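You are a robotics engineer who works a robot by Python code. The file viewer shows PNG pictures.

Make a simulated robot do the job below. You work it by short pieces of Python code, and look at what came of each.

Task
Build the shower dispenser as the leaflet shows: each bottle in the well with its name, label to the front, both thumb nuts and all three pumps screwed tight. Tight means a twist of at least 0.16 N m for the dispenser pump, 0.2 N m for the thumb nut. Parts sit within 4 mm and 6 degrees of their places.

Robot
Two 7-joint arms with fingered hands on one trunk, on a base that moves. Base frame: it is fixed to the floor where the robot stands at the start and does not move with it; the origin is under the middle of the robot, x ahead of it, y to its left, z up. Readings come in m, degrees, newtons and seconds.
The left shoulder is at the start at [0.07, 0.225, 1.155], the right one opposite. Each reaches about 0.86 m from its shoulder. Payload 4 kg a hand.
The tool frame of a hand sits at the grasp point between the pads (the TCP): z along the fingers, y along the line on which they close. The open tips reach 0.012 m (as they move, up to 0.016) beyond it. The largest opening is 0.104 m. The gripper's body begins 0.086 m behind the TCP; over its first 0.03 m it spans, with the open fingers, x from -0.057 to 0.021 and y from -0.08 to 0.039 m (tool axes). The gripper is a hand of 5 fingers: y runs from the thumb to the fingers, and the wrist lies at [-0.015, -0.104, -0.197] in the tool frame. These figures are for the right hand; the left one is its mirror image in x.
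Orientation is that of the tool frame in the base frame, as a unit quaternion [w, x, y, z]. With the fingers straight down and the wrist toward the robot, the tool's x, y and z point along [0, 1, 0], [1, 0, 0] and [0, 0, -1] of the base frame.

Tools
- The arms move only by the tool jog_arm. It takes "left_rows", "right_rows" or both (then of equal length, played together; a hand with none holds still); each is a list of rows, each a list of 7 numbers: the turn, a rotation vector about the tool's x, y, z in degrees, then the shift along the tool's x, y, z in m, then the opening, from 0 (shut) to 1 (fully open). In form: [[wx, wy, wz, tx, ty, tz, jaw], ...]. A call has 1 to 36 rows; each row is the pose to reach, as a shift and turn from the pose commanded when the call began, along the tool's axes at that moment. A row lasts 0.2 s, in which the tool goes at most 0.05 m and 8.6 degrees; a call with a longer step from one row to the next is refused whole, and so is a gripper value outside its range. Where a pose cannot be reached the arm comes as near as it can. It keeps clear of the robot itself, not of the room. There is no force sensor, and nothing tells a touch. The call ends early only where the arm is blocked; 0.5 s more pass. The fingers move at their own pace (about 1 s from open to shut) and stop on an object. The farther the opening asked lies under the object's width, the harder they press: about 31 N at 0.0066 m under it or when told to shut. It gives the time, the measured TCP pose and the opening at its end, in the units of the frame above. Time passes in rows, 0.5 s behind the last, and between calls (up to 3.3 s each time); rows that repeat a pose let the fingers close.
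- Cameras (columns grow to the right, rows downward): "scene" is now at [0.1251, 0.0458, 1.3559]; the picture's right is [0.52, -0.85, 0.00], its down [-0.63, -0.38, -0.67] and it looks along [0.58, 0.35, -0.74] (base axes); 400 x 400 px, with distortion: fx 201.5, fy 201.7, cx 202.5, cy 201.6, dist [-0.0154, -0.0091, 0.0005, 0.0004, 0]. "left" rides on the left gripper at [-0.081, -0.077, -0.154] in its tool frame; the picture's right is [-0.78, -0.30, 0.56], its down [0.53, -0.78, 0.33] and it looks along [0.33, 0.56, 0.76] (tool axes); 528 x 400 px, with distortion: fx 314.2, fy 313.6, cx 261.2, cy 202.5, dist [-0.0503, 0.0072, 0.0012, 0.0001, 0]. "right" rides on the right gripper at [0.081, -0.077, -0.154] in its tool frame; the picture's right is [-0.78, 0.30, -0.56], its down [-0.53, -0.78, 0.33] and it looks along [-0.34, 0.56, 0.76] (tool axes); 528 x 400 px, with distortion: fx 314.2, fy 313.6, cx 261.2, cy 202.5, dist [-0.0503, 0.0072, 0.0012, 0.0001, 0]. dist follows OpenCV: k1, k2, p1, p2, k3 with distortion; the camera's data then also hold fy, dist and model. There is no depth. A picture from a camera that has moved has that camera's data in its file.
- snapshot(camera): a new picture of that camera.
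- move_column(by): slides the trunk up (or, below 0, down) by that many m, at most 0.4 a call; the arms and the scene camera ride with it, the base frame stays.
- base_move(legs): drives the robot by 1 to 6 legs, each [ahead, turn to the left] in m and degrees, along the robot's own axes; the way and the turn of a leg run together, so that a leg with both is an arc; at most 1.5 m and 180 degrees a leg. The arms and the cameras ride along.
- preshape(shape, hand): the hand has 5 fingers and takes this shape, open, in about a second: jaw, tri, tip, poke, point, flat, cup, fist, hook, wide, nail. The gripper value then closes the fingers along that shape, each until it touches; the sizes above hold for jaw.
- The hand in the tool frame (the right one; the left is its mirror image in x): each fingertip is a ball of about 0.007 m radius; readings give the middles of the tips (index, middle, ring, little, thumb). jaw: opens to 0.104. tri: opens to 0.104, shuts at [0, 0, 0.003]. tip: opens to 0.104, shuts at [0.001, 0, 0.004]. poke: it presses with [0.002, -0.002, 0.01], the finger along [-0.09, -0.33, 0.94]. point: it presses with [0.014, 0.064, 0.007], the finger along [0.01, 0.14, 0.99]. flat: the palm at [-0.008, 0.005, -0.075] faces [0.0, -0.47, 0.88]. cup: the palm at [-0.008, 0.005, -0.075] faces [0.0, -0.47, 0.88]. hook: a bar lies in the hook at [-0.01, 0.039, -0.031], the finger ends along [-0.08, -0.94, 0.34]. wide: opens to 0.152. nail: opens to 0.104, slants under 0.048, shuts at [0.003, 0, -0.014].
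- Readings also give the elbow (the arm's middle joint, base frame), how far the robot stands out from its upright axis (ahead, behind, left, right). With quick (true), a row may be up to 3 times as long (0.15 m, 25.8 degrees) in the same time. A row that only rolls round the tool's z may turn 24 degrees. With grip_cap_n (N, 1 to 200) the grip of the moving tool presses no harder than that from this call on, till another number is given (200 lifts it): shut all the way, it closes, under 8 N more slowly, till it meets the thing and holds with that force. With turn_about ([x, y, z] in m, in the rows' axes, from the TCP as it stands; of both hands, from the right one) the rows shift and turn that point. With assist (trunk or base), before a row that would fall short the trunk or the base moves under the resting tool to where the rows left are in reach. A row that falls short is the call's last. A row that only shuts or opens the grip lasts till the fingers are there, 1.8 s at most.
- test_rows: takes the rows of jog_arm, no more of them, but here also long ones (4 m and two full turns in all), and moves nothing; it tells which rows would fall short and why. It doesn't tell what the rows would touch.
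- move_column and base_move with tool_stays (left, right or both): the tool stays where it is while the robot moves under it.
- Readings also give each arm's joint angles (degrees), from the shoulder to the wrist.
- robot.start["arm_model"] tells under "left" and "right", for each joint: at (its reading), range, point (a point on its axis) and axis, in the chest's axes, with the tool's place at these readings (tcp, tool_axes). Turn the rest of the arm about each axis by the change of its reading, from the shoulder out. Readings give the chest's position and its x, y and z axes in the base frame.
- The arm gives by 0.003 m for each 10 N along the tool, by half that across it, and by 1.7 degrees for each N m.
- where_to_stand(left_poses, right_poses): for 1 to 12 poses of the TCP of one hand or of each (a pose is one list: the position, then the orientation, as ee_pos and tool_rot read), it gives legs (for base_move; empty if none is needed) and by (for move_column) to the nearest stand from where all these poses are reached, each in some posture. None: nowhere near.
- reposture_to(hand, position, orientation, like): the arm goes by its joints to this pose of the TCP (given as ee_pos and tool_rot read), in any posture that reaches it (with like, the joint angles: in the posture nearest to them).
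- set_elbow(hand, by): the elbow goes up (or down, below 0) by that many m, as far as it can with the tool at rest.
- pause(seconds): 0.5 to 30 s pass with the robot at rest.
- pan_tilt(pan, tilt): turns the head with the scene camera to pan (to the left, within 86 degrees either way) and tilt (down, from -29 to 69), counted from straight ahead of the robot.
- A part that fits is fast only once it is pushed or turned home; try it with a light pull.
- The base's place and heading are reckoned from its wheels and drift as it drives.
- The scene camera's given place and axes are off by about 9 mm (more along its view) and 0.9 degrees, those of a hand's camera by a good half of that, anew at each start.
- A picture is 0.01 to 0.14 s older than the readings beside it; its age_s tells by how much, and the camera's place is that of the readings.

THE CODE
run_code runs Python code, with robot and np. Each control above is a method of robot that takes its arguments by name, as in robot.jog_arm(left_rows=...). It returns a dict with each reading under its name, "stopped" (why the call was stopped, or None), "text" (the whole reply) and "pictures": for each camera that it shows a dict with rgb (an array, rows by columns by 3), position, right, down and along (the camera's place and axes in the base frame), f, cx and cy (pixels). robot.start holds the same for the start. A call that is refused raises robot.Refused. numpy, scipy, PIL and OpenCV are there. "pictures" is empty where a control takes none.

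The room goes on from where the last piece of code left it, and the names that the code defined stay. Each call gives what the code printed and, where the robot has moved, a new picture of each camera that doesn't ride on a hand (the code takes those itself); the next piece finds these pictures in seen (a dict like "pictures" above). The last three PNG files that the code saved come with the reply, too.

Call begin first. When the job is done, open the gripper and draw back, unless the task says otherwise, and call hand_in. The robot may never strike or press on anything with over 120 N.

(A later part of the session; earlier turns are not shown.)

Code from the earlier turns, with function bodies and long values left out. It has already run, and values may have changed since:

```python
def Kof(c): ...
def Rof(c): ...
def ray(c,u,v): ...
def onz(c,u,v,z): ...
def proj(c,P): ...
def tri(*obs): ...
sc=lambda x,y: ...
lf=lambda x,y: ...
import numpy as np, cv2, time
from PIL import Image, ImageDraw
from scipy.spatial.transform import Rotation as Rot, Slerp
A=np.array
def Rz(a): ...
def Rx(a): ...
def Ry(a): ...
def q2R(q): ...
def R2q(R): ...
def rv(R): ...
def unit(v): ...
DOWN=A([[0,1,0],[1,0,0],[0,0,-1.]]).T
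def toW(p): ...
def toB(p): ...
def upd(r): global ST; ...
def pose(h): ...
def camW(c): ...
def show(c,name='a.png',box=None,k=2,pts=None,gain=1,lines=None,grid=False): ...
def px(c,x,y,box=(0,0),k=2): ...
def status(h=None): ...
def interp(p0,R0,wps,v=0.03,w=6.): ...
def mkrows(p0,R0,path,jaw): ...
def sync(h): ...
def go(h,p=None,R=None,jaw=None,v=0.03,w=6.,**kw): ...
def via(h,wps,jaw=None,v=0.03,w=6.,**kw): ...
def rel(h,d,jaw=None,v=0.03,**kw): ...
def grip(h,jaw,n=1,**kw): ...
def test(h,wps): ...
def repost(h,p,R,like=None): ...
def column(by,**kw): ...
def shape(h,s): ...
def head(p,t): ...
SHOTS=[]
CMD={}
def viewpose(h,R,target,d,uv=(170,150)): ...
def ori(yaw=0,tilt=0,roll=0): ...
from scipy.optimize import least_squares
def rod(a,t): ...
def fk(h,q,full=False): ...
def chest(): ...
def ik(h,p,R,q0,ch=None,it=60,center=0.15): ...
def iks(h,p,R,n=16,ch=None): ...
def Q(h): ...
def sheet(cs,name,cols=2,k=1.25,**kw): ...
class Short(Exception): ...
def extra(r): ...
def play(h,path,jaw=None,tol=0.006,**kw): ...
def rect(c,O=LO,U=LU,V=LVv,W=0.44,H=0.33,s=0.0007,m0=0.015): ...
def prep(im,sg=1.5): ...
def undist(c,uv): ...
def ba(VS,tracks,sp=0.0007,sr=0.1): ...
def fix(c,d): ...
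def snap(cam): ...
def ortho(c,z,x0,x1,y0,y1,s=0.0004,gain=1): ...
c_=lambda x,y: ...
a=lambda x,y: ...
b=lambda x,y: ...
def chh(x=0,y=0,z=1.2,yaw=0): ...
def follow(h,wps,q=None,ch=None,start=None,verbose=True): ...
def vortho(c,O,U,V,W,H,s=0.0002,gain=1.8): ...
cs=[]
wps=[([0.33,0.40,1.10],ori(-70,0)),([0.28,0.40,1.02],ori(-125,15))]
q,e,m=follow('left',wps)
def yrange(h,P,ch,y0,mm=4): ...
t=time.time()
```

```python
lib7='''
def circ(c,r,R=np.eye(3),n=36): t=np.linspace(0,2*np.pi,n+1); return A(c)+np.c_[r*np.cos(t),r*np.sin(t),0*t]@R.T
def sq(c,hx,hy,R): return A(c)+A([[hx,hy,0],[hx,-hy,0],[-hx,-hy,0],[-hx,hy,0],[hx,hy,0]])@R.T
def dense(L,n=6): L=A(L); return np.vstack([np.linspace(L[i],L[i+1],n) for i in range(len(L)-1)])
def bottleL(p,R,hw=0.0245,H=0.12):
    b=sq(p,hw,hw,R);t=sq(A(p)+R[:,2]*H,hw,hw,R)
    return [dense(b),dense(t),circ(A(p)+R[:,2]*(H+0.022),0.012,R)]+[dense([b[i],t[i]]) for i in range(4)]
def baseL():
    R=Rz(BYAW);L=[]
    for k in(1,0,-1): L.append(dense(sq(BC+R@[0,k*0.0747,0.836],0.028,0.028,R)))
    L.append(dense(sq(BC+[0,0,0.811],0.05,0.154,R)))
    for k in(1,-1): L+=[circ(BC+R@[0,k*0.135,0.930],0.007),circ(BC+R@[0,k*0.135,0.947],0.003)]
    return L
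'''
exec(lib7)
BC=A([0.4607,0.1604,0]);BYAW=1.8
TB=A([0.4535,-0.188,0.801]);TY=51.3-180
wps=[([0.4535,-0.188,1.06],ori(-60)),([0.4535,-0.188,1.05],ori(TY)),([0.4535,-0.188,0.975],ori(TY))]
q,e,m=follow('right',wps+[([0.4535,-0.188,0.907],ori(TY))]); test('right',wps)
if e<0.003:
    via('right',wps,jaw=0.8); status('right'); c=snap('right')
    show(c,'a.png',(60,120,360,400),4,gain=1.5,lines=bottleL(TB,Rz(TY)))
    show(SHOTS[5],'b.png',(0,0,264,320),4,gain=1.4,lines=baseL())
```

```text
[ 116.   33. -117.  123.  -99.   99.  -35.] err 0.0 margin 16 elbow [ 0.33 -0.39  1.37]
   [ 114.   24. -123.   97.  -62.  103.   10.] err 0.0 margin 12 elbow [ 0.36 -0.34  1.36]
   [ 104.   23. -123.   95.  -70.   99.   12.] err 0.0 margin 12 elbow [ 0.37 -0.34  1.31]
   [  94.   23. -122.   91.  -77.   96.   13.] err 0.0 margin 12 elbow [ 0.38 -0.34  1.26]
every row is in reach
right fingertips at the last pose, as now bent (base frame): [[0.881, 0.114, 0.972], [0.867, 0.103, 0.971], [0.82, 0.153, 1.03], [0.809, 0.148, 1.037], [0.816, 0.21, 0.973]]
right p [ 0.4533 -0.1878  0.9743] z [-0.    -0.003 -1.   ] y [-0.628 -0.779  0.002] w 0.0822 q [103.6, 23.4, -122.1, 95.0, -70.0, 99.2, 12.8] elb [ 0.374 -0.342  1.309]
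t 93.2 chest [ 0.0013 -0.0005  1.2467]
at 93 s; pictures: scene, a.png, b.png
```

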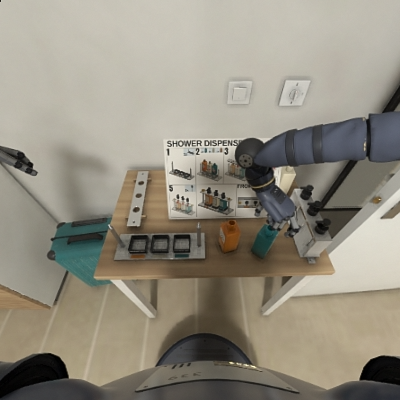

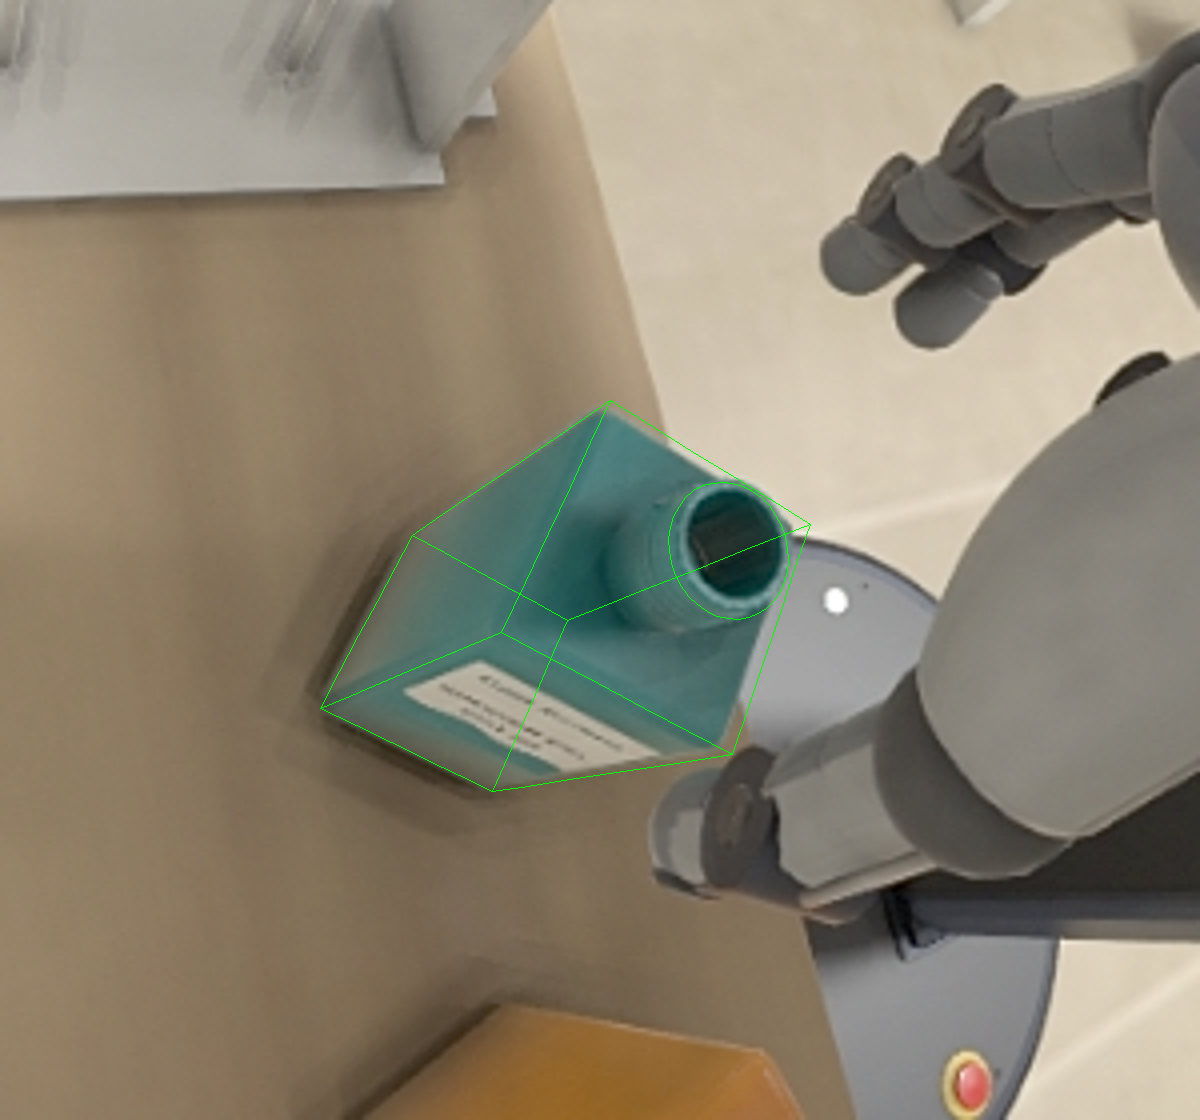

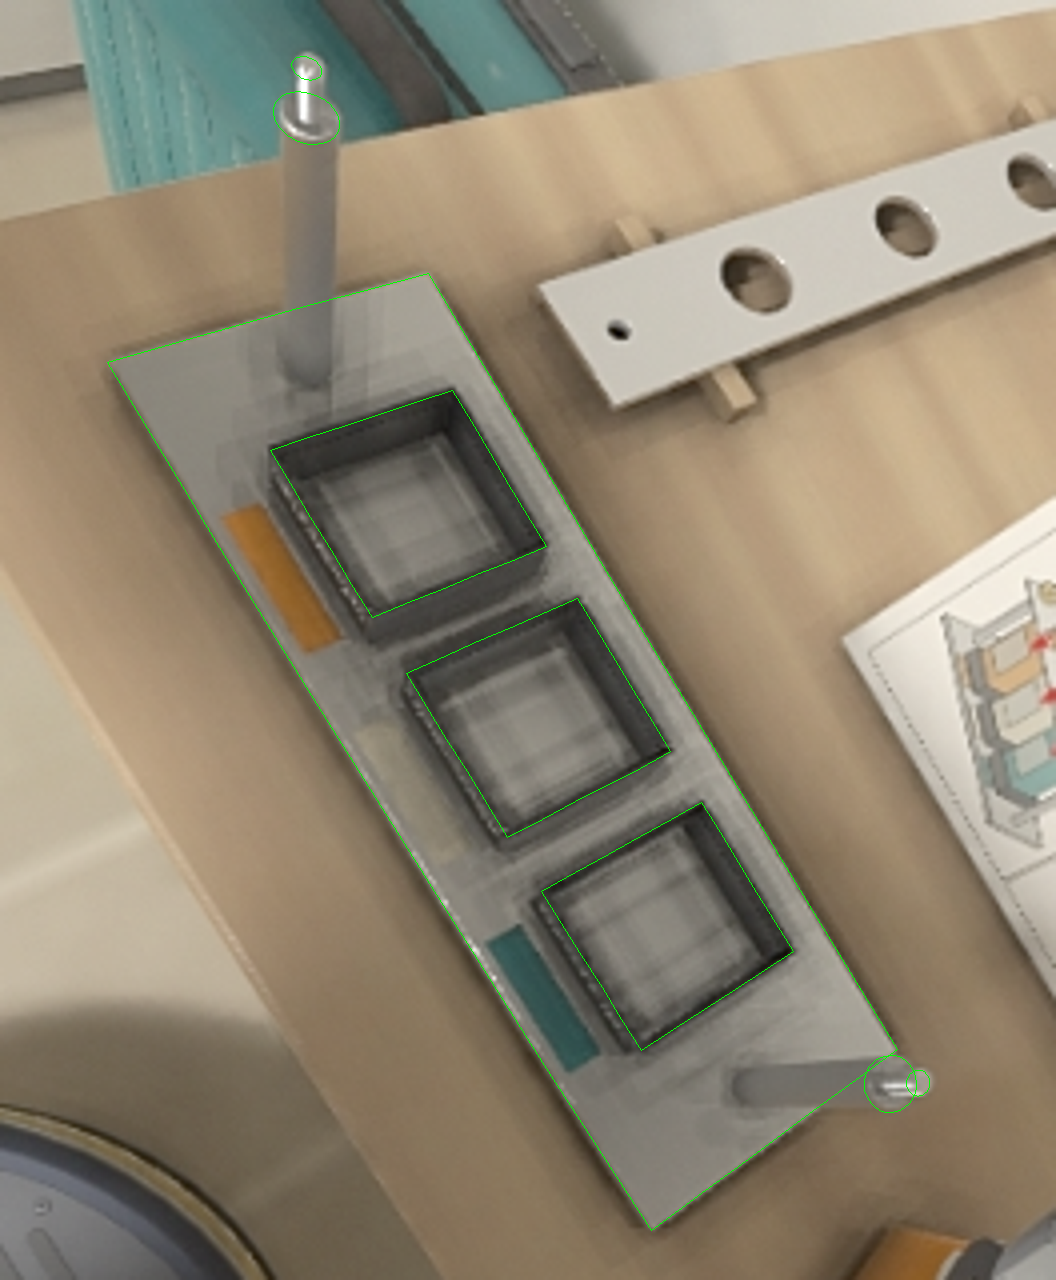

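```python
go('right',[0.4538,-0.1877,0.907],v=0.02)
c0=snap('right')
w=grip('right',0.3,grip_cap_n=15); print(w,ST['right_fingertips']); status('right')
c1=snap('right')
rel('right',[0,0,0.06],v=0.015); c2=snap('right'); print(ST['right_width'])
def held(c,off): p,R=c['tool']; return p+R@off[0],R@off[1]
OFF=(A([0,0,0.106]),DOWN.T)
ims=[show(c,None,(150,180,350,360),3.3,gain=1.5,lines=bottleL(*held(c,OFF),hw=0.024)) for c in(c0,c1,c2)]
o=Image.new('RGB',(1320,1188));[o.paste(im,(660*(i%2),594*(i//2))) for i,im in enumerate(ims)];o.save('a.png')
```

```text
0.0441 [[0.0082, 0.0305, 0.004], [-0.009, 0.0283, 0.0036], [-0.025, -0.0074, -0.0611], [-0.0363, -0.0072, -0.0676], [0.0012, -0.0301, 0.0031]]
right p [ 0.4535 -0.1862  0.9073] z [-0.    -0.003 -1.   ] y [-0.628 -0.779  0.002] w 0.0441 q [96.0, 21.2, -124.4, 90.8, -75.0, 94.0, 12.7] elb [ 0.385 -0.329  1.267]
t 95.9 chest [ 0.0008 -0.0002  1.2467]
0.0438
at 97 s; pictures: scene, a.png
```

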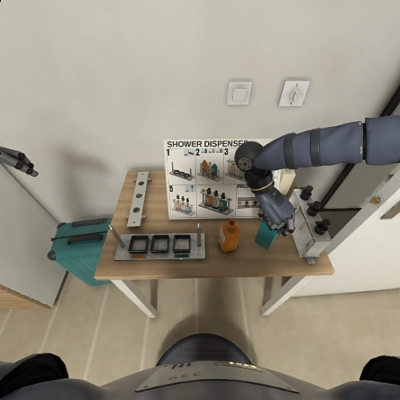

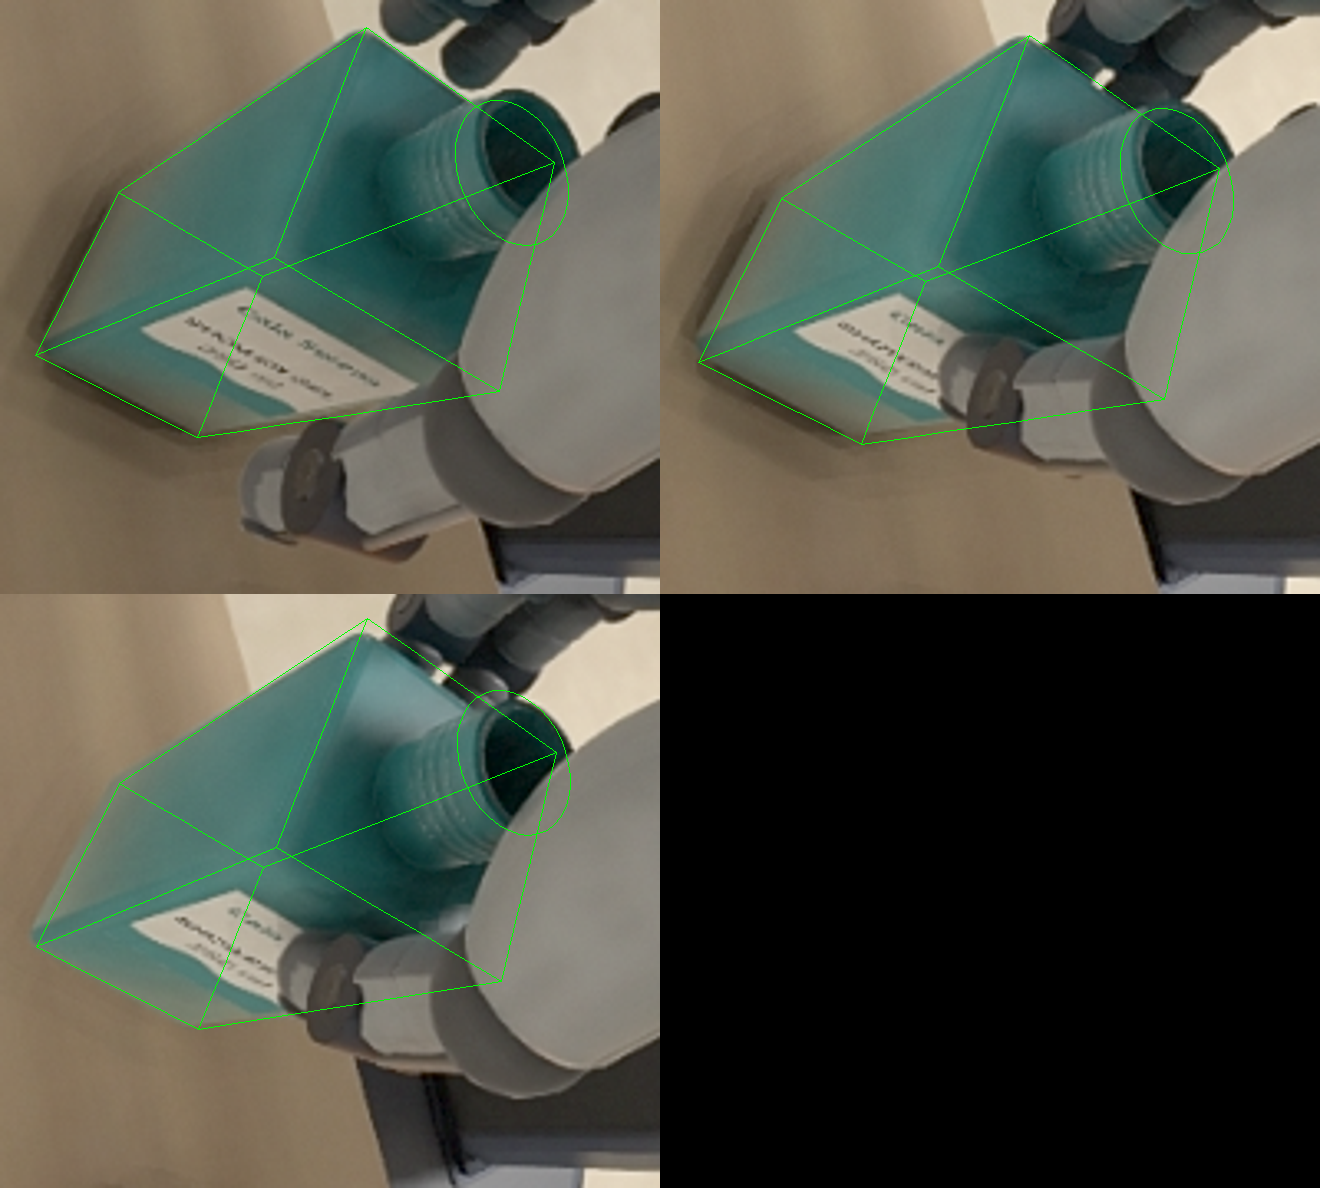

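```python
lib8='''
from scipy.ndimage import map_coordinates
from scipy.spatial import ConvexHull
def lab(c):
    if 'lab' not in c:
        x=cv2.cvtColor((c['rgb']/255.).astype(np.float32),cv2.COLOR_RGB2LAB); c['lab']=cv2.GaussianBlur(x,(0,0),0.6)
    return c['lab']
def seg(a,b,n=10,t0=0.08,t1=0.92):
    a,b=A(a,float),A(b,float);t=np.linspace(t0,t1,n)[:,None]; return np.c_[a+(b-a)*t,np.tile(unit(b-a),(n,1))]
def ring(c,r,n=24,a0=0,a1=360):
    t=np.radians(np.linspace(a0,a1,n,endpoint=False)); return np.c_[A(c)+np.c_[r*np.cos(t),r*np.sin(t),0*t],-np.sin(t),np.cos(t),0*t]
def xf(E,p,R): return np.c_[E[:,:3]@R.T+p,E[:,3:]@R.T]
def inpoly(uv,polys):
    return A([any(cv2.pointPolygonTest(A(P,np.float32),(float(u),float(v)),False)>=0 for P in polys) for u,v in uv],bool)
def efit(views,model,x0,sig,masks={},rs=(5,3,2,1.5),wl=(0.6,1,1),thr=1.0,verbose=True):
    x=A(x0,float).copy();x0=x.copy();sig=A(sig,float)
    for r in rs:
        obs=[]
        for c in views:
            E=model(x,c,x);uv=proj(c,E[:,:3]);t=proj(c,E[:,:3]+1e-4*E[:,3:])-uv;t/=np.linalg.norm(t,axis=1,keepdims=True)+1e-12;n=np.c_[-t[:,1],t[:,0]]
            s=np.arange(-r-.5,r+.51,0.25);L=lab(c);pr=0
            for k in(-1,0,1):
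                S=uv[:,None]+s[None,:,None]*n[:,None]+k*t[:,None]
                pr=pr+np.stack([map_coordinates(L[...,j],[S[...,1],S[...,0]],order=1,mode='nearest') for j in range(3)],-1)/3
            g=np.linalg.norm((pr[:,4:]-pr[:,:-4])*wl,axis=-1);ss=s[2:-2]
            i=(g*np.exp(-(ss/(1.6*r))**2)).argmax(1);gm=g[np.arange(len(i)),i]
            w=np.clip(g-0.7*gm[:,None],0,None)*(np.abs(ss[None]-ss[i][:,None])<1.3);d=(w*ss).sum(1)/(w.sum(1)+1e-9)
            H,W=L.shape[:2]
            ok=(gm>thr)&(i>0)&(i<len(ss)-1)&(uv[:,0]>3)&(uv[:,0]<W-4)&(uv[:,1]>3)&(uv[:,1]<H-4)&~inpoly(uv,masks.get(c['id'],[]))
            obs.append((uv+d[:,None]*n,n,ok))
        xr=x.copy()
        def f(z):
            xx=x0+z*sig;out=[]
            for c,(tg,n,ok) in zip(views,obs):
                e=((proj(c,model(xx,c,xr)[:,:3])-tg)*n).sum(1)[ok]/0.5; out.append(e/(1+e*e/2)**.35)
            return np.concatenate(out+[z])
        s_=least_squares(f,(x-x0)/sig,diff_step=None,method='lm');x=x0+s_.x*sig
    sd=np.sqrt(np.diag(np.linalg.inv(s_.jac.T@s_.jac)))*sig
    if verbose: print('fit',x,'\\n sd',sd,'med',np.median(np.abs(s_.fun[:-len(x)]))*.5,'n',[int(o[2].sum()) for o in obs])
    for c,o in zip(views,obs): c['fit']=(model(x,c,xr)[:,:3],o[2])
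    return x
def showfit(cs,name='a.png',k=None,cols=None,pad=15,gain=1.5,size=640):
    ims=[]
    for c in cs:
        P,ok=c['fit'];uv=proj(c,P);m=(uv.min(0)+uv.max(0))/2;h=min((uv.max(0)-uv.min(0)).max()/2+pad,260)
        box=[int(m[0]-h),int(m[1]-h),int(m[0]-h)+int(2*h),int(m[1]-h)+int(2*h)];kk=size/int(2*h)
        im=show(c,None,box,kk,gain=gain);d=ImageDraw.Draw(im);d.text((3,3),f"{c['id']} box {box[:2]} k {kk:.3f}",fill=(255,0,0))
        for (u,v),o in zip(uv,ok):
            X,Y=(u+.5-box[0])*kk,(v+.5-box[1])*kk;d.ellipse((X-1.2,Y-1.2,X+1.2,Y+1.2),fill=(255,0,0) if o else (0,0,255))
        ims.append(im)
    cols=cols or min(2,len(ims));o=Image.new('RGB',(size*cols,size*((len(ims)+cols-1)//cols)))
    for i,im in enumerate(ims): o.paste(im,(size*(i%cols),size*(i//cols)))
    o.save(name)
def bottleE(p,R,c,pr,Rr,D,parts='slnb'):
    hw,H,Hn,rn,lw,l0,rc=D; e=Rr.T@(c['position']-pr); E=[]
    N=[A([1,0,0.]),A([0,1,0.]),A([-1,0,0.]),A([0,-1,0.])];vis=[e@n>hw for n in N];Z=A([0,0,1.])
    for i in range(4):
        a,b=N[i],N[(i+1)%4];cc=(a+b)*(hw-rc)
        if vis[i]!=vis[(i+1)%4]:
            d=unit((e-(a+b)*0.021)*[1,1,0]);m=np.cross(d,Z);m*=np.sign(m@(a+b));E.append(seg(cc+rc*m,cc+rc*m+Z*H,14))
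        if vis[i] and 'b' in parts: E.append(seg(a*hw-b*hw,a*hw+b*hw,8,.15,.85))
        if not vis[i]: E.append(seg(a*hw-b*hw+Z*H,a*hw+b*hw+Z*H,8,.15,.85))
    if 'n' in parts:
        a0=np.degrees(np.arctan2(e[1],e[0])); E.append(ring(Z*Hn,rn,16,a0+90,a0+270)); E.append(ring(Z*Hn,rn-0.002,12,a0-80,a0+80))
    if vis[2] and 'l' in parts:
        E+=[seg([-hw,-lw,l0],[-hw,lw,l0],10),seg([-hw,lw,l0],[-hw,lw,l0-0.04],8),seg([-hw,-lw,l0],[-hw,-lw,l0-0.04],8)]
    return xf(np.vstack(E),p,R)
def PR(x): return A(x[:3]),Rz(x[5])@Rot.from_rotvec([x[3],x[4],0],degrees=True).as_matrix()
'''
exec(lib8)
ch_=SHOTS[c0['id']-1]
mk={ch_['id']:[[(222,312),(250,300),(280,285),(330,330),(230,350)]],c0['id']:[[(222,315),(260,300),(290,280),(300,250),(330,210),(400,200),(400,340),(222,340)],[(262,175),(320,175),(300,208),(262,200)]]}
def mod(x,c,xr): return bottleE(A([x[0],x[1],x[2]]),Rz(x[3]),c,A(xr[:3]),Rz(xr[3]),x[4:])
V=[ch_,c0,SHOTS[3],SHOTS[10],SHOTS[16]]
x=efit(V,mod,[0.4535,-0.188,0.801,TY,0.024,0.12,0.144,0.012,0.02,0.095,0.003],[.003,.003,.002,3,.002,.004,.004,.002,.003,.01,.002],mk)
showfit(V,cols=3,size=440)
```

```text
fit [   0.453    -0.1886    0.7992 -128.3502    0.0249    0.1172    0.1454    0.0115    0.0204    0.1019    0.0032] 
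 sd [0.     0.     0.0005 0.1436 0.0001 0.0007 0.0005 0.     0.0002 0.0005 0.0003] med 0.3097724774032274 n [112, 55, 88, 80, 106]
at 97 s; pictures: a.png
```

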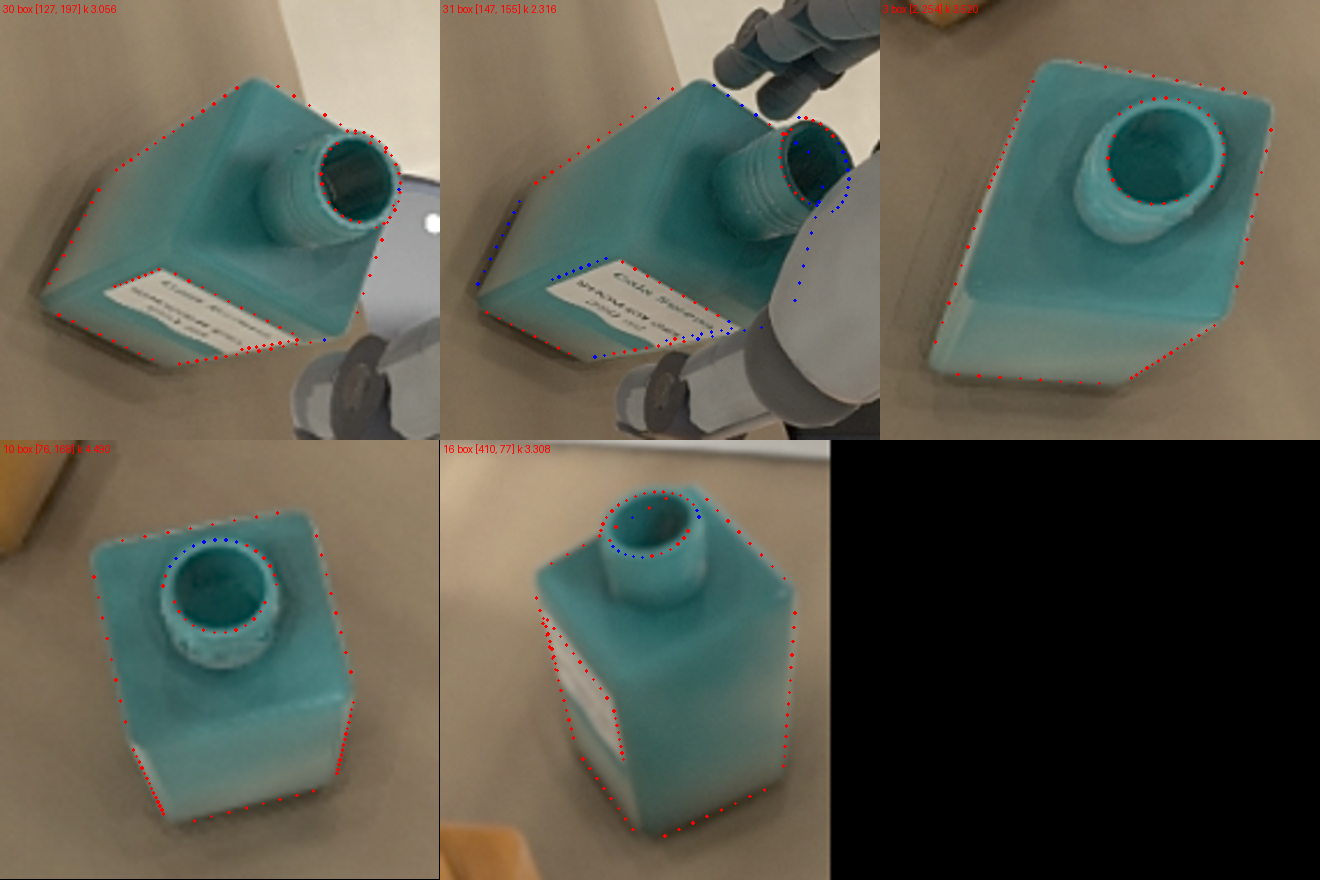

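```python
DB=A([0.0243,0.118,0.145,0.0116,0.0204,0.101,0.003])
def well(k): return BC+Rz(BYAW)@[0,k*0.0747,0]
W3=well(-1)
wps=[([0.4538,-0.1877,1.08],ori(TY)),([0.46,-0.08,1.08],ori(-50)),(W3+[0,0,1.08],ori(BYAW)),(W3+[0,0,0.965],ori(BYAW))]
q,e,m=follow('right',wps)
wl=[([0.33,0.36,1.05],ori(-55,10)),([0.31,0.31,0.93],ori(-60,20))]
q,e2,m=follow('left',wl)
if e<0.003:
    via('right',wps,v=0.025); status('right')
if e2<0.003: via('left',wl); status('left')
cr,cl=snap('right'),snap('left'); sheet([cr,cl],'a.png',gain=1.4)
```

```text
[ 116.   24. -120.   96.  -61.  107.   10.] err 0.0 margin 8 elbow [ 0.35 -0.35  1.37]
   [ 122.   14. -117.  114.  -90.   91.  -37.] err 0.0 margin 8 elbow [ 0.35 -0.29  1.41]
   [ 115.    3. -107.  107. -108.   76.  -74.] err 0.0 margin 8 elbow [ 0.37 -0.23  1.38]
   [ 100.    0. -115.  105. -124.   75.  -66.] err 0.0 margin 8 elbow [ 0.4  -0.21  1.3 ]
   [-28.  52.  49. 127. 103. -86. -40.] err 0.0 margin 17 elbow [-0.01  0.5   1.07]
   [-32.  34.  36. 124.  97. -79. -64.] err 0.0 margin 17 elbow [-0.06  0.42  1.01]
right p [0.4655 0.0869 0.965 ] z [ 0.  0. -1.] y [1.    0.031 0.   ] w 0.0436 q [104.1, -1.3, -117.8, 105.2, -121.3, 71.3, -64.0] elb [ 0.39  -0.2    1.318]
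t 104.4 chest [ 0.0015 -0.0004  1.2463]
left p [0.311  0.3097 0.9305] z [ 0.175 -0.299 -0.938] y [ 0.465 -0.815  0.346] w 0.1039 q [-35.1, 36.8, 34.9, 124.0, 99.2, -74.8, -64.7] elb [-0.066  0.431  1.029]
t 107.7 chest [0.0002 0.0004 1.2468]
at 108 s; pictures: scene, a.png
```

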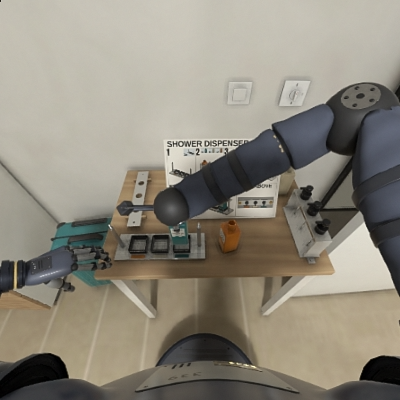

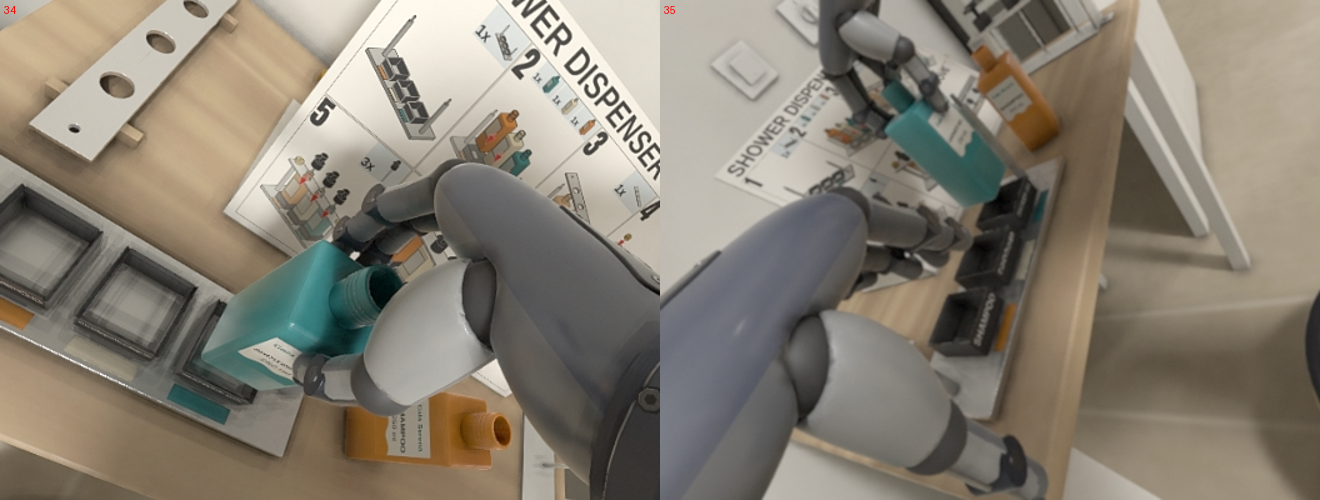

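```python
lib9='''
def rectE(c,hx,hy,nx=6,ny=6,sides='FBLR'):
    c=A(c,float);E=[]
    if 'F' in sides:E.append(seg(c+[-hx,-hy,0],c+[-hx,hy,0],ny))
    if 'B' in sides:E.append(seg(c+[hx,-hy,0],c+[hx,hy,0],ny))
    if 'L' in sides:E.append(seg(c+[-hx,hy,0],c+[hx,hy,0],nx))
    if 'R' in sides:E.append(seg(c+[-hx,-hy,0],c+[hx,-hy,0],nx))
    return np.vstack(E)
def baseE(p,R,c,pr,Rr,D,wells=(1,0,-1)):
    px_,py_,sp,ww,wh,tx,thx,thy=D;e=Rr.T@(c['position']-pr)
    E=[rectE([0,0,0],px_,py_,8,20,'B'+('L' if e[1]<py_ else '')+('R' if e[1]>-py_ else '')+('F' if e[0]>-px_ else ''))]
    for k in(1,-1): E.append(rectE([tx,k*sp,0],thx,thy,2,6))
    for k in wells:
        s='B'+('L' if e[1]<k*sp+ww else '')+('R' if e[1]>k*sp-ww else '')+('F' if e[0]>-ww else '')
        E.append(rectE([0,k*sp,wh],ww,ww,6,6,s))
    return xf(np.vstack(E),p,R)
def hull(c,P): uv=proj(c,P); return uv[ConvexHull(uv).vertices]
def boxmask(c,p,R,hx,hy,z0,z1): return hull(c,np.vstack([sq(A(p)+R[:,2]*z0,hx,hy,R),sq(A(p)+R[:,2]*z1,hx,hy,R)]))
HM={'right':[(270,165),(290,145),(345,135),(365,122),(410,140),(528,215),(528,400),(470,400),(400,290),(290,335),(235,376),(208,360),(235,300),(275,280),(300,230),(310,205),(268,190)],
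    'left':[(254,190),(237,166),(170,150),(150,141),(90,158),(0,222),(0,400),(70,400),(108,347),(200,387),(240,400),(318,400),(314,368),(252,318),(203,263),(170,243),(237,224)]}
'''
exec(lib9)
V=[SHOTS[i] for i in(5,6,7,12,14,20)]
def mod(x,c,xr): return baseE(A(x[:3]),Rz(x[3]),c,A(xr[:3]),Rz(xr[3]),x[4:])
x=efit(V,mod,[BC[0],BC[1],0.811,BYAW,0.05,0.154,0.0747,0.028,0.025,-0.04,0.006,0.0235],[.003,.003,.003,2]+[.002]*8,{c['id']:[HM[c['cam']]] for c in V},rs=(3,2,1.5,1.5))
showfit(V,cols=3,size=440); XB=x
```

```text
fit [ 0.4614  0.1607  0.8105  1.6819  0.0497  0.1547  0.0751  0.0286  0.0256 -0.0403  0.0058  0.0239] 
 sd [0.0001 0.     0.0002 0.0323 0.0002 0.0001 0.0001 0.0001 0.0003 0.0001 0.0001 0.0001] med 0.21700564971900943 n [105, 91, 85, 97, 98, 55]
at 108 s; pictures: a.png
```

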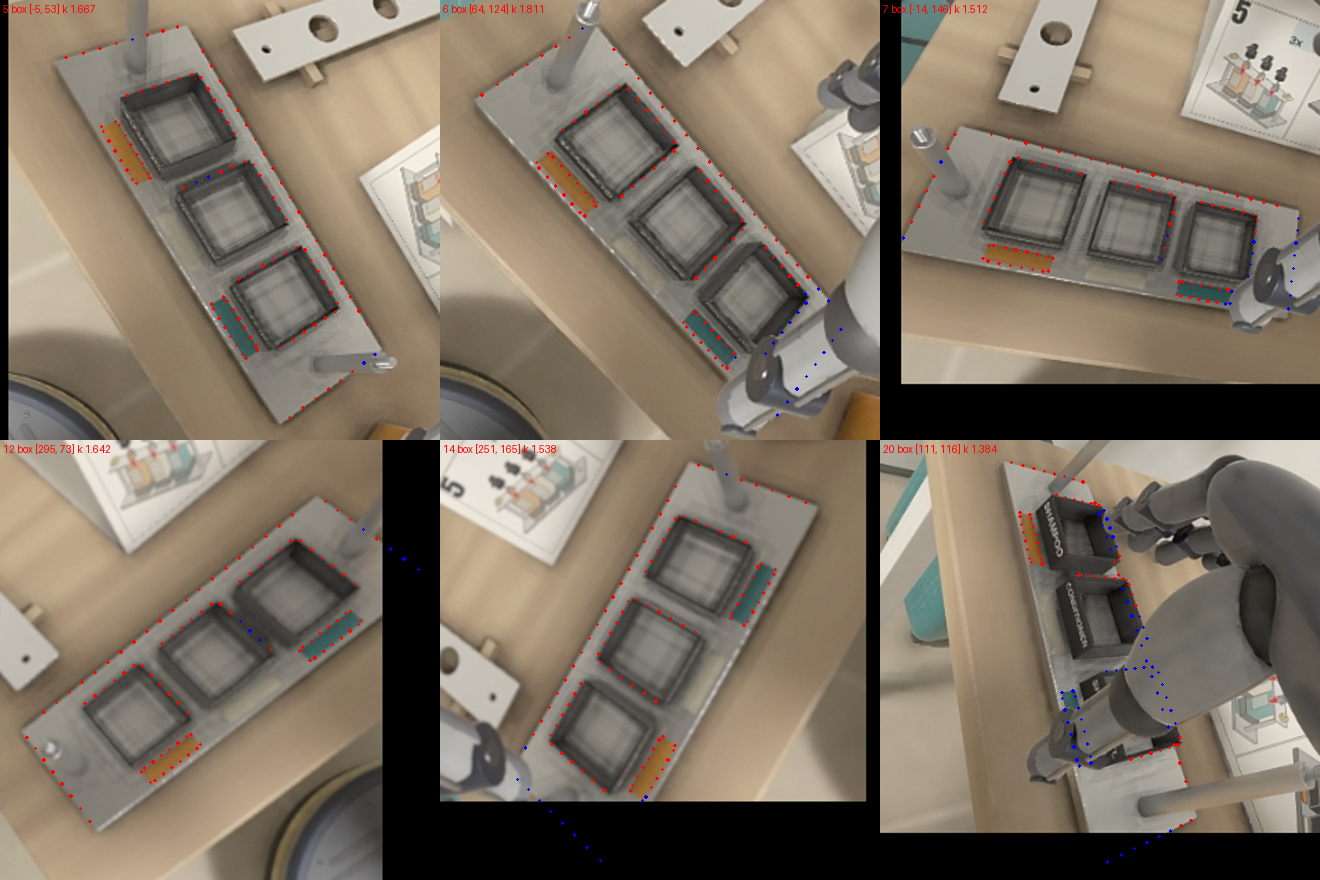

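```python
DBase=A([0.05,0.155,0.075,0.0286,0.0255,-0.0403,0.0058,0.0239]);BC=A([0.4614,0.1607,0]);BYAW=1.68
def well(k): return BC+Rz(BYAW)@[0,k*0.075,0]
HB=[[(232,292),(245,280),(290,282),(300,250),(330,210),(400,200),(528,220),(528,400),(232,340)],[(262,195),(270,170),(345,135),(420,140),(330,215),(290,212)]]
def fitbottle(V,x0,mk={},sig=[.004,.004,.003,3,3,8],parts='slnb',rs=(7,5,3,2,1.5)):
    def mod(x,c,xr): return bottleE(*PR(x),c,*PR(xr),DB,parts)
    m={c['id']:(HB if c['cam']=='right' and c.get('holds') else [HM[c['cam']]])+mk.get(c['id'],[]) for c in V}
    return efit(V,mod,x0,sig,m,rs=rs)
def fitbase(V,mk={},wells=(1,0,-1),rs=(3,2,1.5,1.5),sig=[.003,.003,.0005,1]):
    def mod(x,c,xr): return baseE(A(x[:3]),Rz(x[3]),c,A(xr[:3]),Rz(xr[3]),DBase,wells)
    return efit(V,mod,[BC[0],BC[1],0.8105,BYAW],sig,{c['id']:[HM[c['cam']]]+mk.get(c['id'],[]) for c in V},rs=rs)
cr['holds']=True
p,R=pose('right');x0=np.r_[p-[0,0,0.107],0,0,BYAW-4]
xb=fitbottle([cr,cl],x0);showfit([cr,cl],'a.png')
for c in(cr,cl): fitbase([c],{c['id']:[boxmask(c,*PR(xb),0.027,0.027,0,0.15)]})
showfit([cr,cl],'b.png')
print('well',well(-1),'bottle',xb)
```

```text
fit [ 0.4649  0.0883  0.8602  0.2116 -0.6875  2.0048] 
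 sd [0.0002 0.0001 0.0001 0.0779 0.0874 0.2116] med 0.32923342725168864 n [58, 102]
fit [0.462  0.1607 0.81   1.719 ] 
 sd [0.0001 0.0001 0.0003 0.0701] med 0.19005277178650626 n [62]
fit [0.4623 0.1613 0.8102 1.5724] 
 sd [0.0004 0.0004 0.0003 0.1333] med 0.20425828080828629 n [65]
well [0.4636 0.0857 0.    ] bottle [ 0.4649  0.0883  0.8602  0.2116 -0.6875  2.0048]
at 108 s; pictures: a.png, b.png
```

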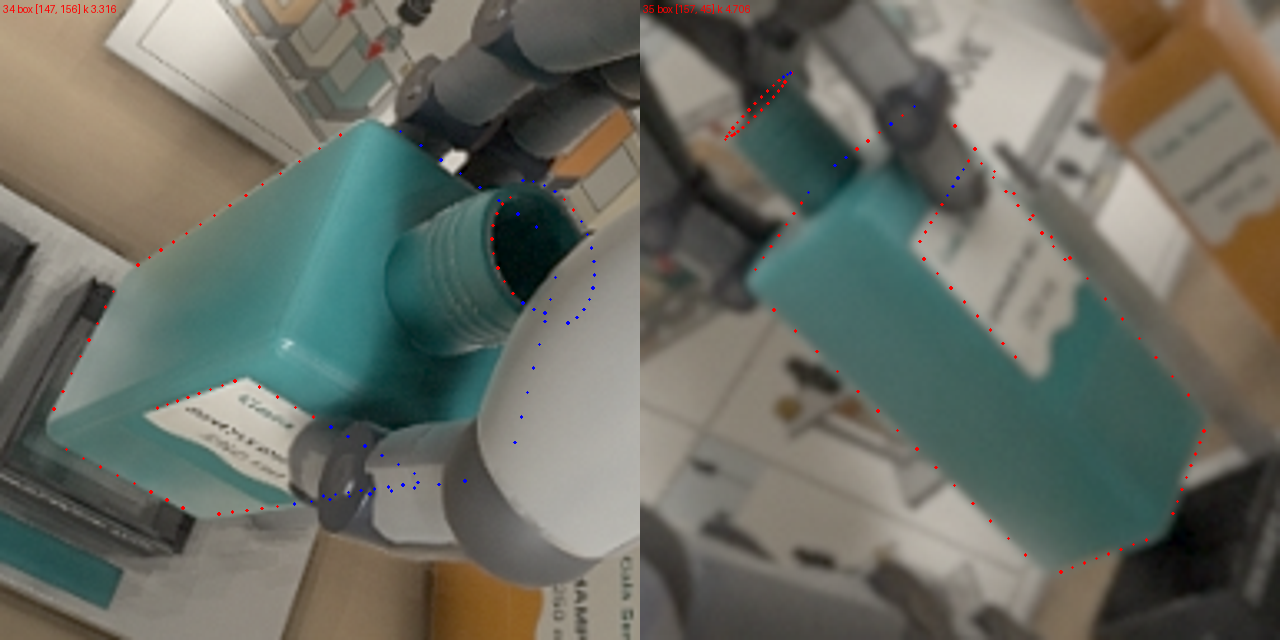

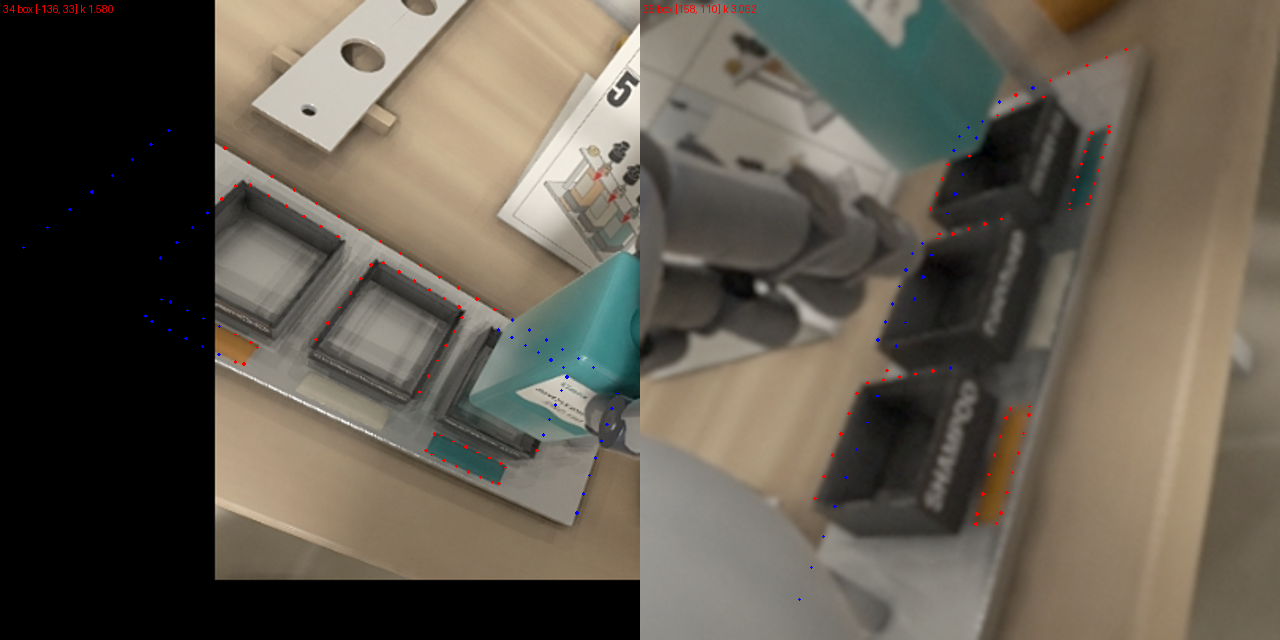

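```python
def carry(h,obj,goal):
    p,R=CMD[h];dR=goal[1]@obj[1].T
    return goal[0]+dR@(p-obj[0]),dR@R
G3=A([0.4642,0.0858,0.841])
go('right',*carry('right',PR(xb),(G3,Rz(BYAW))),v=0.01)
cr,cl=snap('right'),snap('left');cr['holds']=True
xb=fitbottle([cr,cl],np.r_[G3,0,0,BYAW],rs=(3,2,1.5))
for c in(cr,cl): fitbase([c],{c['id']:[boxmask(c,*PR(xb),0.027,0.027,0,0.15)]})
o=Image.new('RGB',(1320,720));o.paste(show(cr,None,(120,230,230,350),6,gain=1.8),(0,0));o.paste(show(cl,None,(215,95,325,215),6,gain=1.8),(660,0));o.save('a.png')
```

```text
fit [0.4616 0.0863 0.8408 0.8818 1.3208 1.9605] 
 sd [0.0002 0.0002 0.0001 0.1155 0.1493 0.2356] med 0.32500984353830753 n [48, 101]
fit [0.4606 0.1619 0.8094 1.8058] 
 sd [0.0001 0.0001 0.0003 0.072 ] med 0.21044502564404746 n [59]
fit [0.4623 0.1611 0.8102 1.5946] 
 sd [0.0004 0.0004 0.0004 0.1368] med 0.19431363185901668 n [58]
at 109 s; pictures: scene, a.png
```

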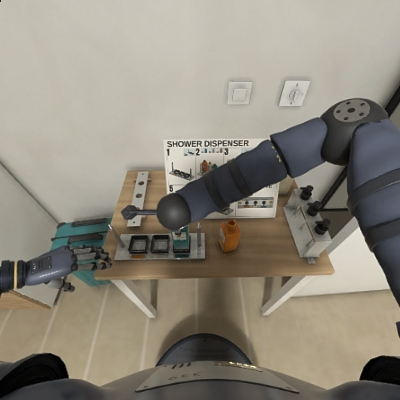

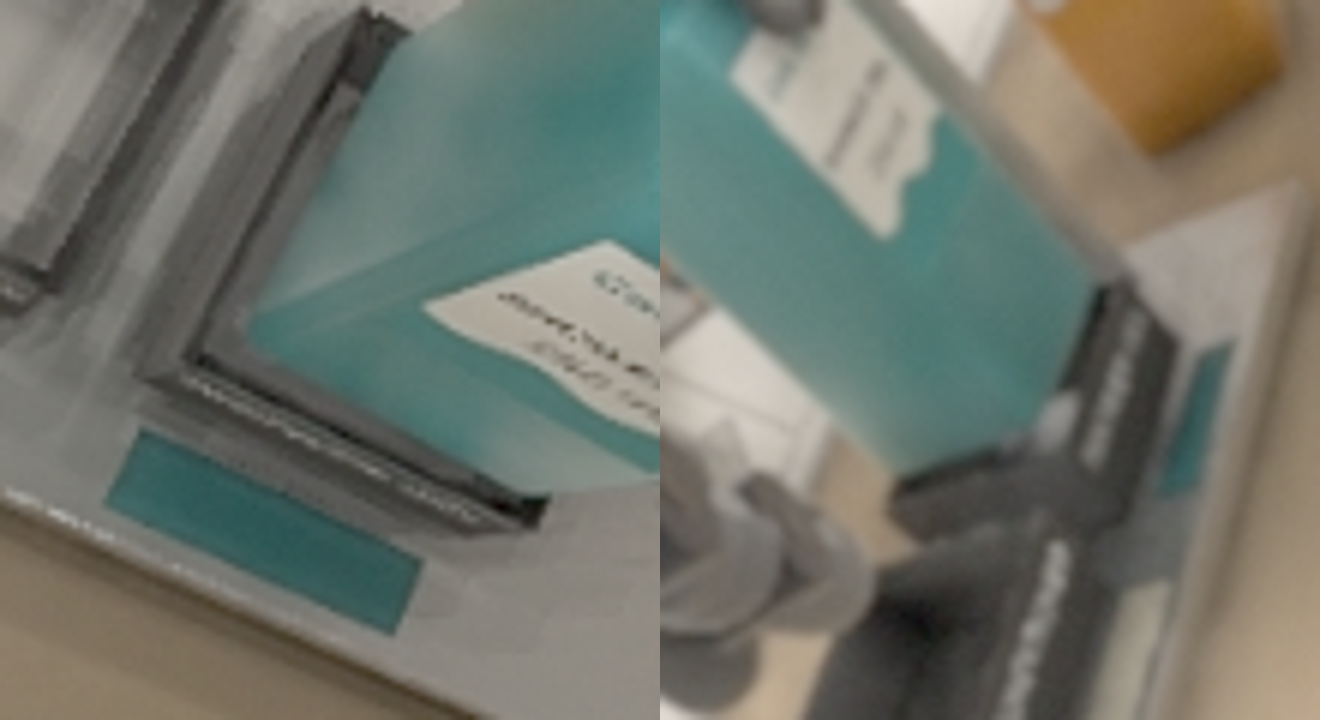

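```python
def align(c,mk=[],wells=(1,0,-1),**kw):
    x=fitbase([c],{c['id']:mk},wells,**kw)
    dR=Rz(BYAW-x[3]);c['position']=A([BC[0],BC[1],0.8105])+dR@(c['position']-x[:3])
    for k in('right','down','along'): c[k]=dR@c[k]
    return x
for c in(cr,cl): align(c,[boxmask(c,*PR(xb),0.027,0.027,0,0.15)])
xb=fitbottle([cr,cl],np.r_[G3,0,0,BYAW],rs=(4,3,2,1.5));print(xb[:3]-well(-1));showfit([cr,cl])
```

```text
fit [0.4606 0.1619 0.8094 1.8058] 
 sd [0.0001 0.0001 0.0003 0.072 ] med 0.21044502564404746 n [59]
fit [0.4623 0.1611 0.8102 1.5946] 
 sd [0.0004 0.0004 0.0004 0.1368] med 0.19431363185901668 n [58]
fit [ 0.4625  0.0849  0.8409  0.0876 -0.0083  1.1292] 
 sd [0.0002 0.0001 0.0001 0.0784 0.0917 0.1904] med 0.2871418165788149 n [58, 101]
[-0.0011 -0.0008  0.8409]
at 109 s; pictures: a.png
```

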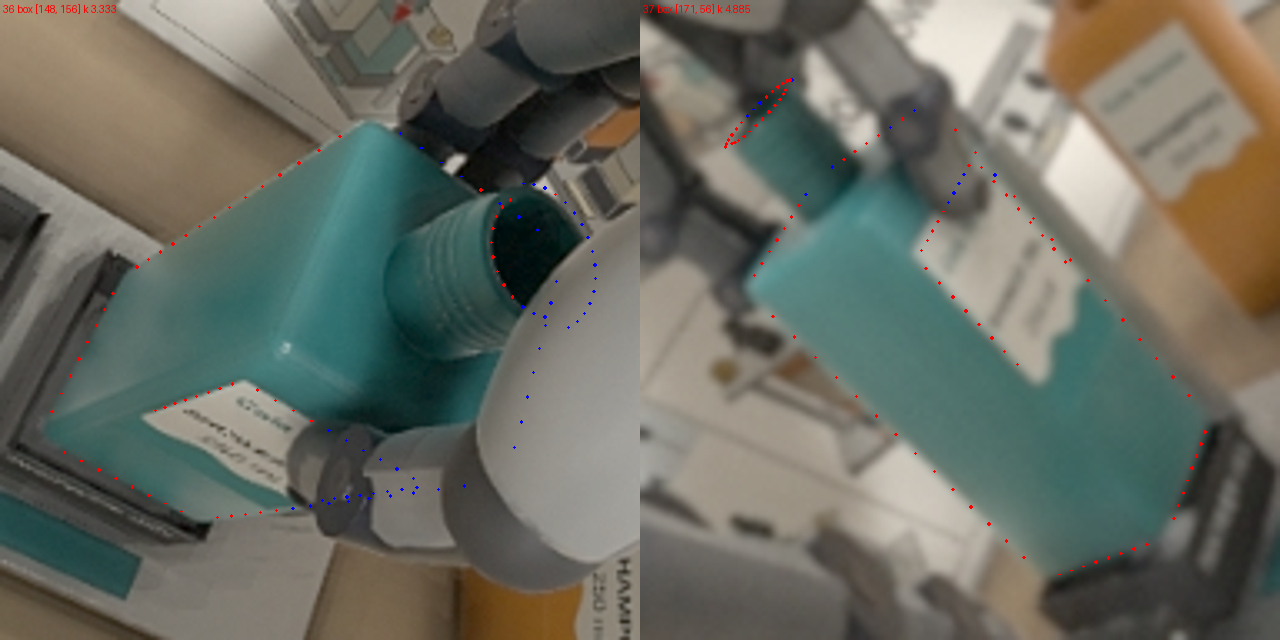

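```python
rel('right',[0.0009,0.0007,-0.002],v=0.01)
rel('right',[0,0,-0.014],v=0.003)
cr,cl=snap('right'),snap('left');cr['holds']=True
g=np.r_[well(-1)+[0,0,0.825],0,0,BYAW]
for c in(cr,cl): align(c,[boxmask(c,*PR(g),0.027,0.027,0,0.15)])
xb=fitbottle([cr,cl],g,parts='sln',rs=(4,3,2,1.5));print(xb[:3]-well(-1));showfit([cr,cl]);status('right')
```

```text
fit [0.4612 0.1615 0.8103 1.7131] 
 sd [0.0001 0.0001 0.0003 0.0675] med 0.22492107658321203 n [59]
fit [0.4616 0.1614 0.81   1.6149] 
 sd [0.0005 0.0004 0.0004 0.1373] med 0.24183247713441938 n [55]
fit [0.4617 0.0868 0.8254 0.4749 1.4555 1.7263] 
 sd [0.0003 0.0003 0.0002 0.144  0.1568 0.2057] med 0.2919077514747982 n [45, 83]
[-0.0019  0.0011  0.8254]
right p [0.4649 0.084  0.9286] z [-0.014 -0.001 -1.   ] y [ 1.     0.023 -0.014] w 0.0441 q [94.9, 0.0, -116.6, 102.4, -127.9, 74.1, -65.8] elb [ 0.399 -0.206  1.272]
t 110.5 chest [ 0.0003 -0.0001  1.2499]
at 110 s; pictures: scene, a.png
```

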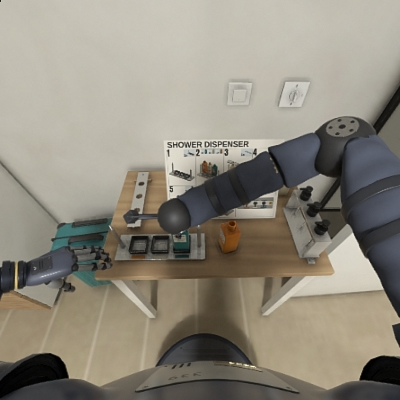

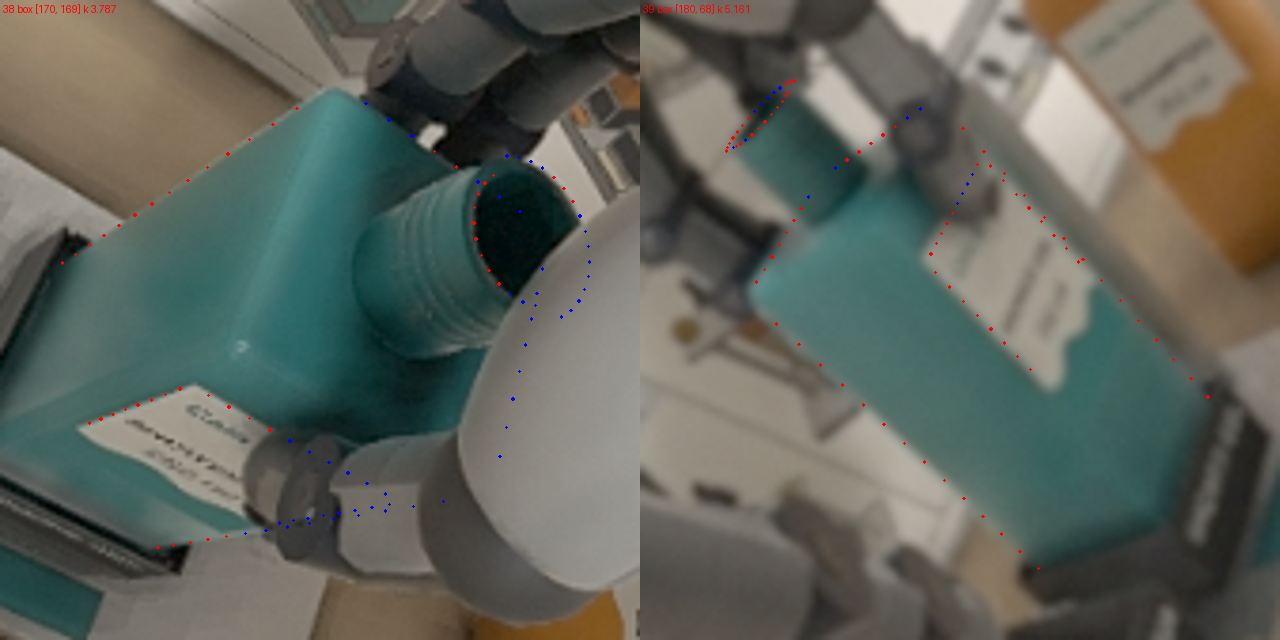

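```python
rel('right',[0,0,-0.0148],v=0.003); status('right')
grip('right',0.7); rel('right',[0,0,0.08],v=0.02)
cr,cl=snap('right'),snap('left')
g=np.r_[well(-1)+[0,0,0.8105],0,0,BYAW]
for c in(cr,cl): align(c,[boxmask(c,*PR(g),0.027,0.027,0,0.15)])
xb=fitbottle([cr,cl],g,parts='sln',rs=(4,3,2,1.5));print(xb[:3]-well(-1));showfit([cr,cl],pad=30)
```

```text
right p [0.4648 0.0834 0.918 ] z [-0.01 -0.   -1.  ] y [ 1.     0.023 -0.01 ] w 0.0441 q [93.6, -0.6, -117.8, 101.7, -129.6, 73.7, -64.7] elb [ 0.4   -0.204  1.26 ]
t 112.0 chest [ 0.0002 -0.0001  1.2495]
fit [0.4628 0.1606 0.8106 1.757 ] 
 sd [0.0001 0.0001 0.0004 0.0708] med 0.2319109958325244 n [63]
fit [0.4626 0.1614 0.8102 1.6257] 
 sd [0.0004 0.0004 0.0004 0.1349] med 0.1717886962713733 n [54]
fit [0.4607 0.0875 0.8118 0.8292 1.1566 1.2973] 
 sd [0.0003 0.0003 0.0002 0.1458 0.1463 0.2011] med 0.2853955769883324 n [95, 90]
[-0.0029  0.0018  0.8118]
at 115 s; pictures: scene, a.png
```

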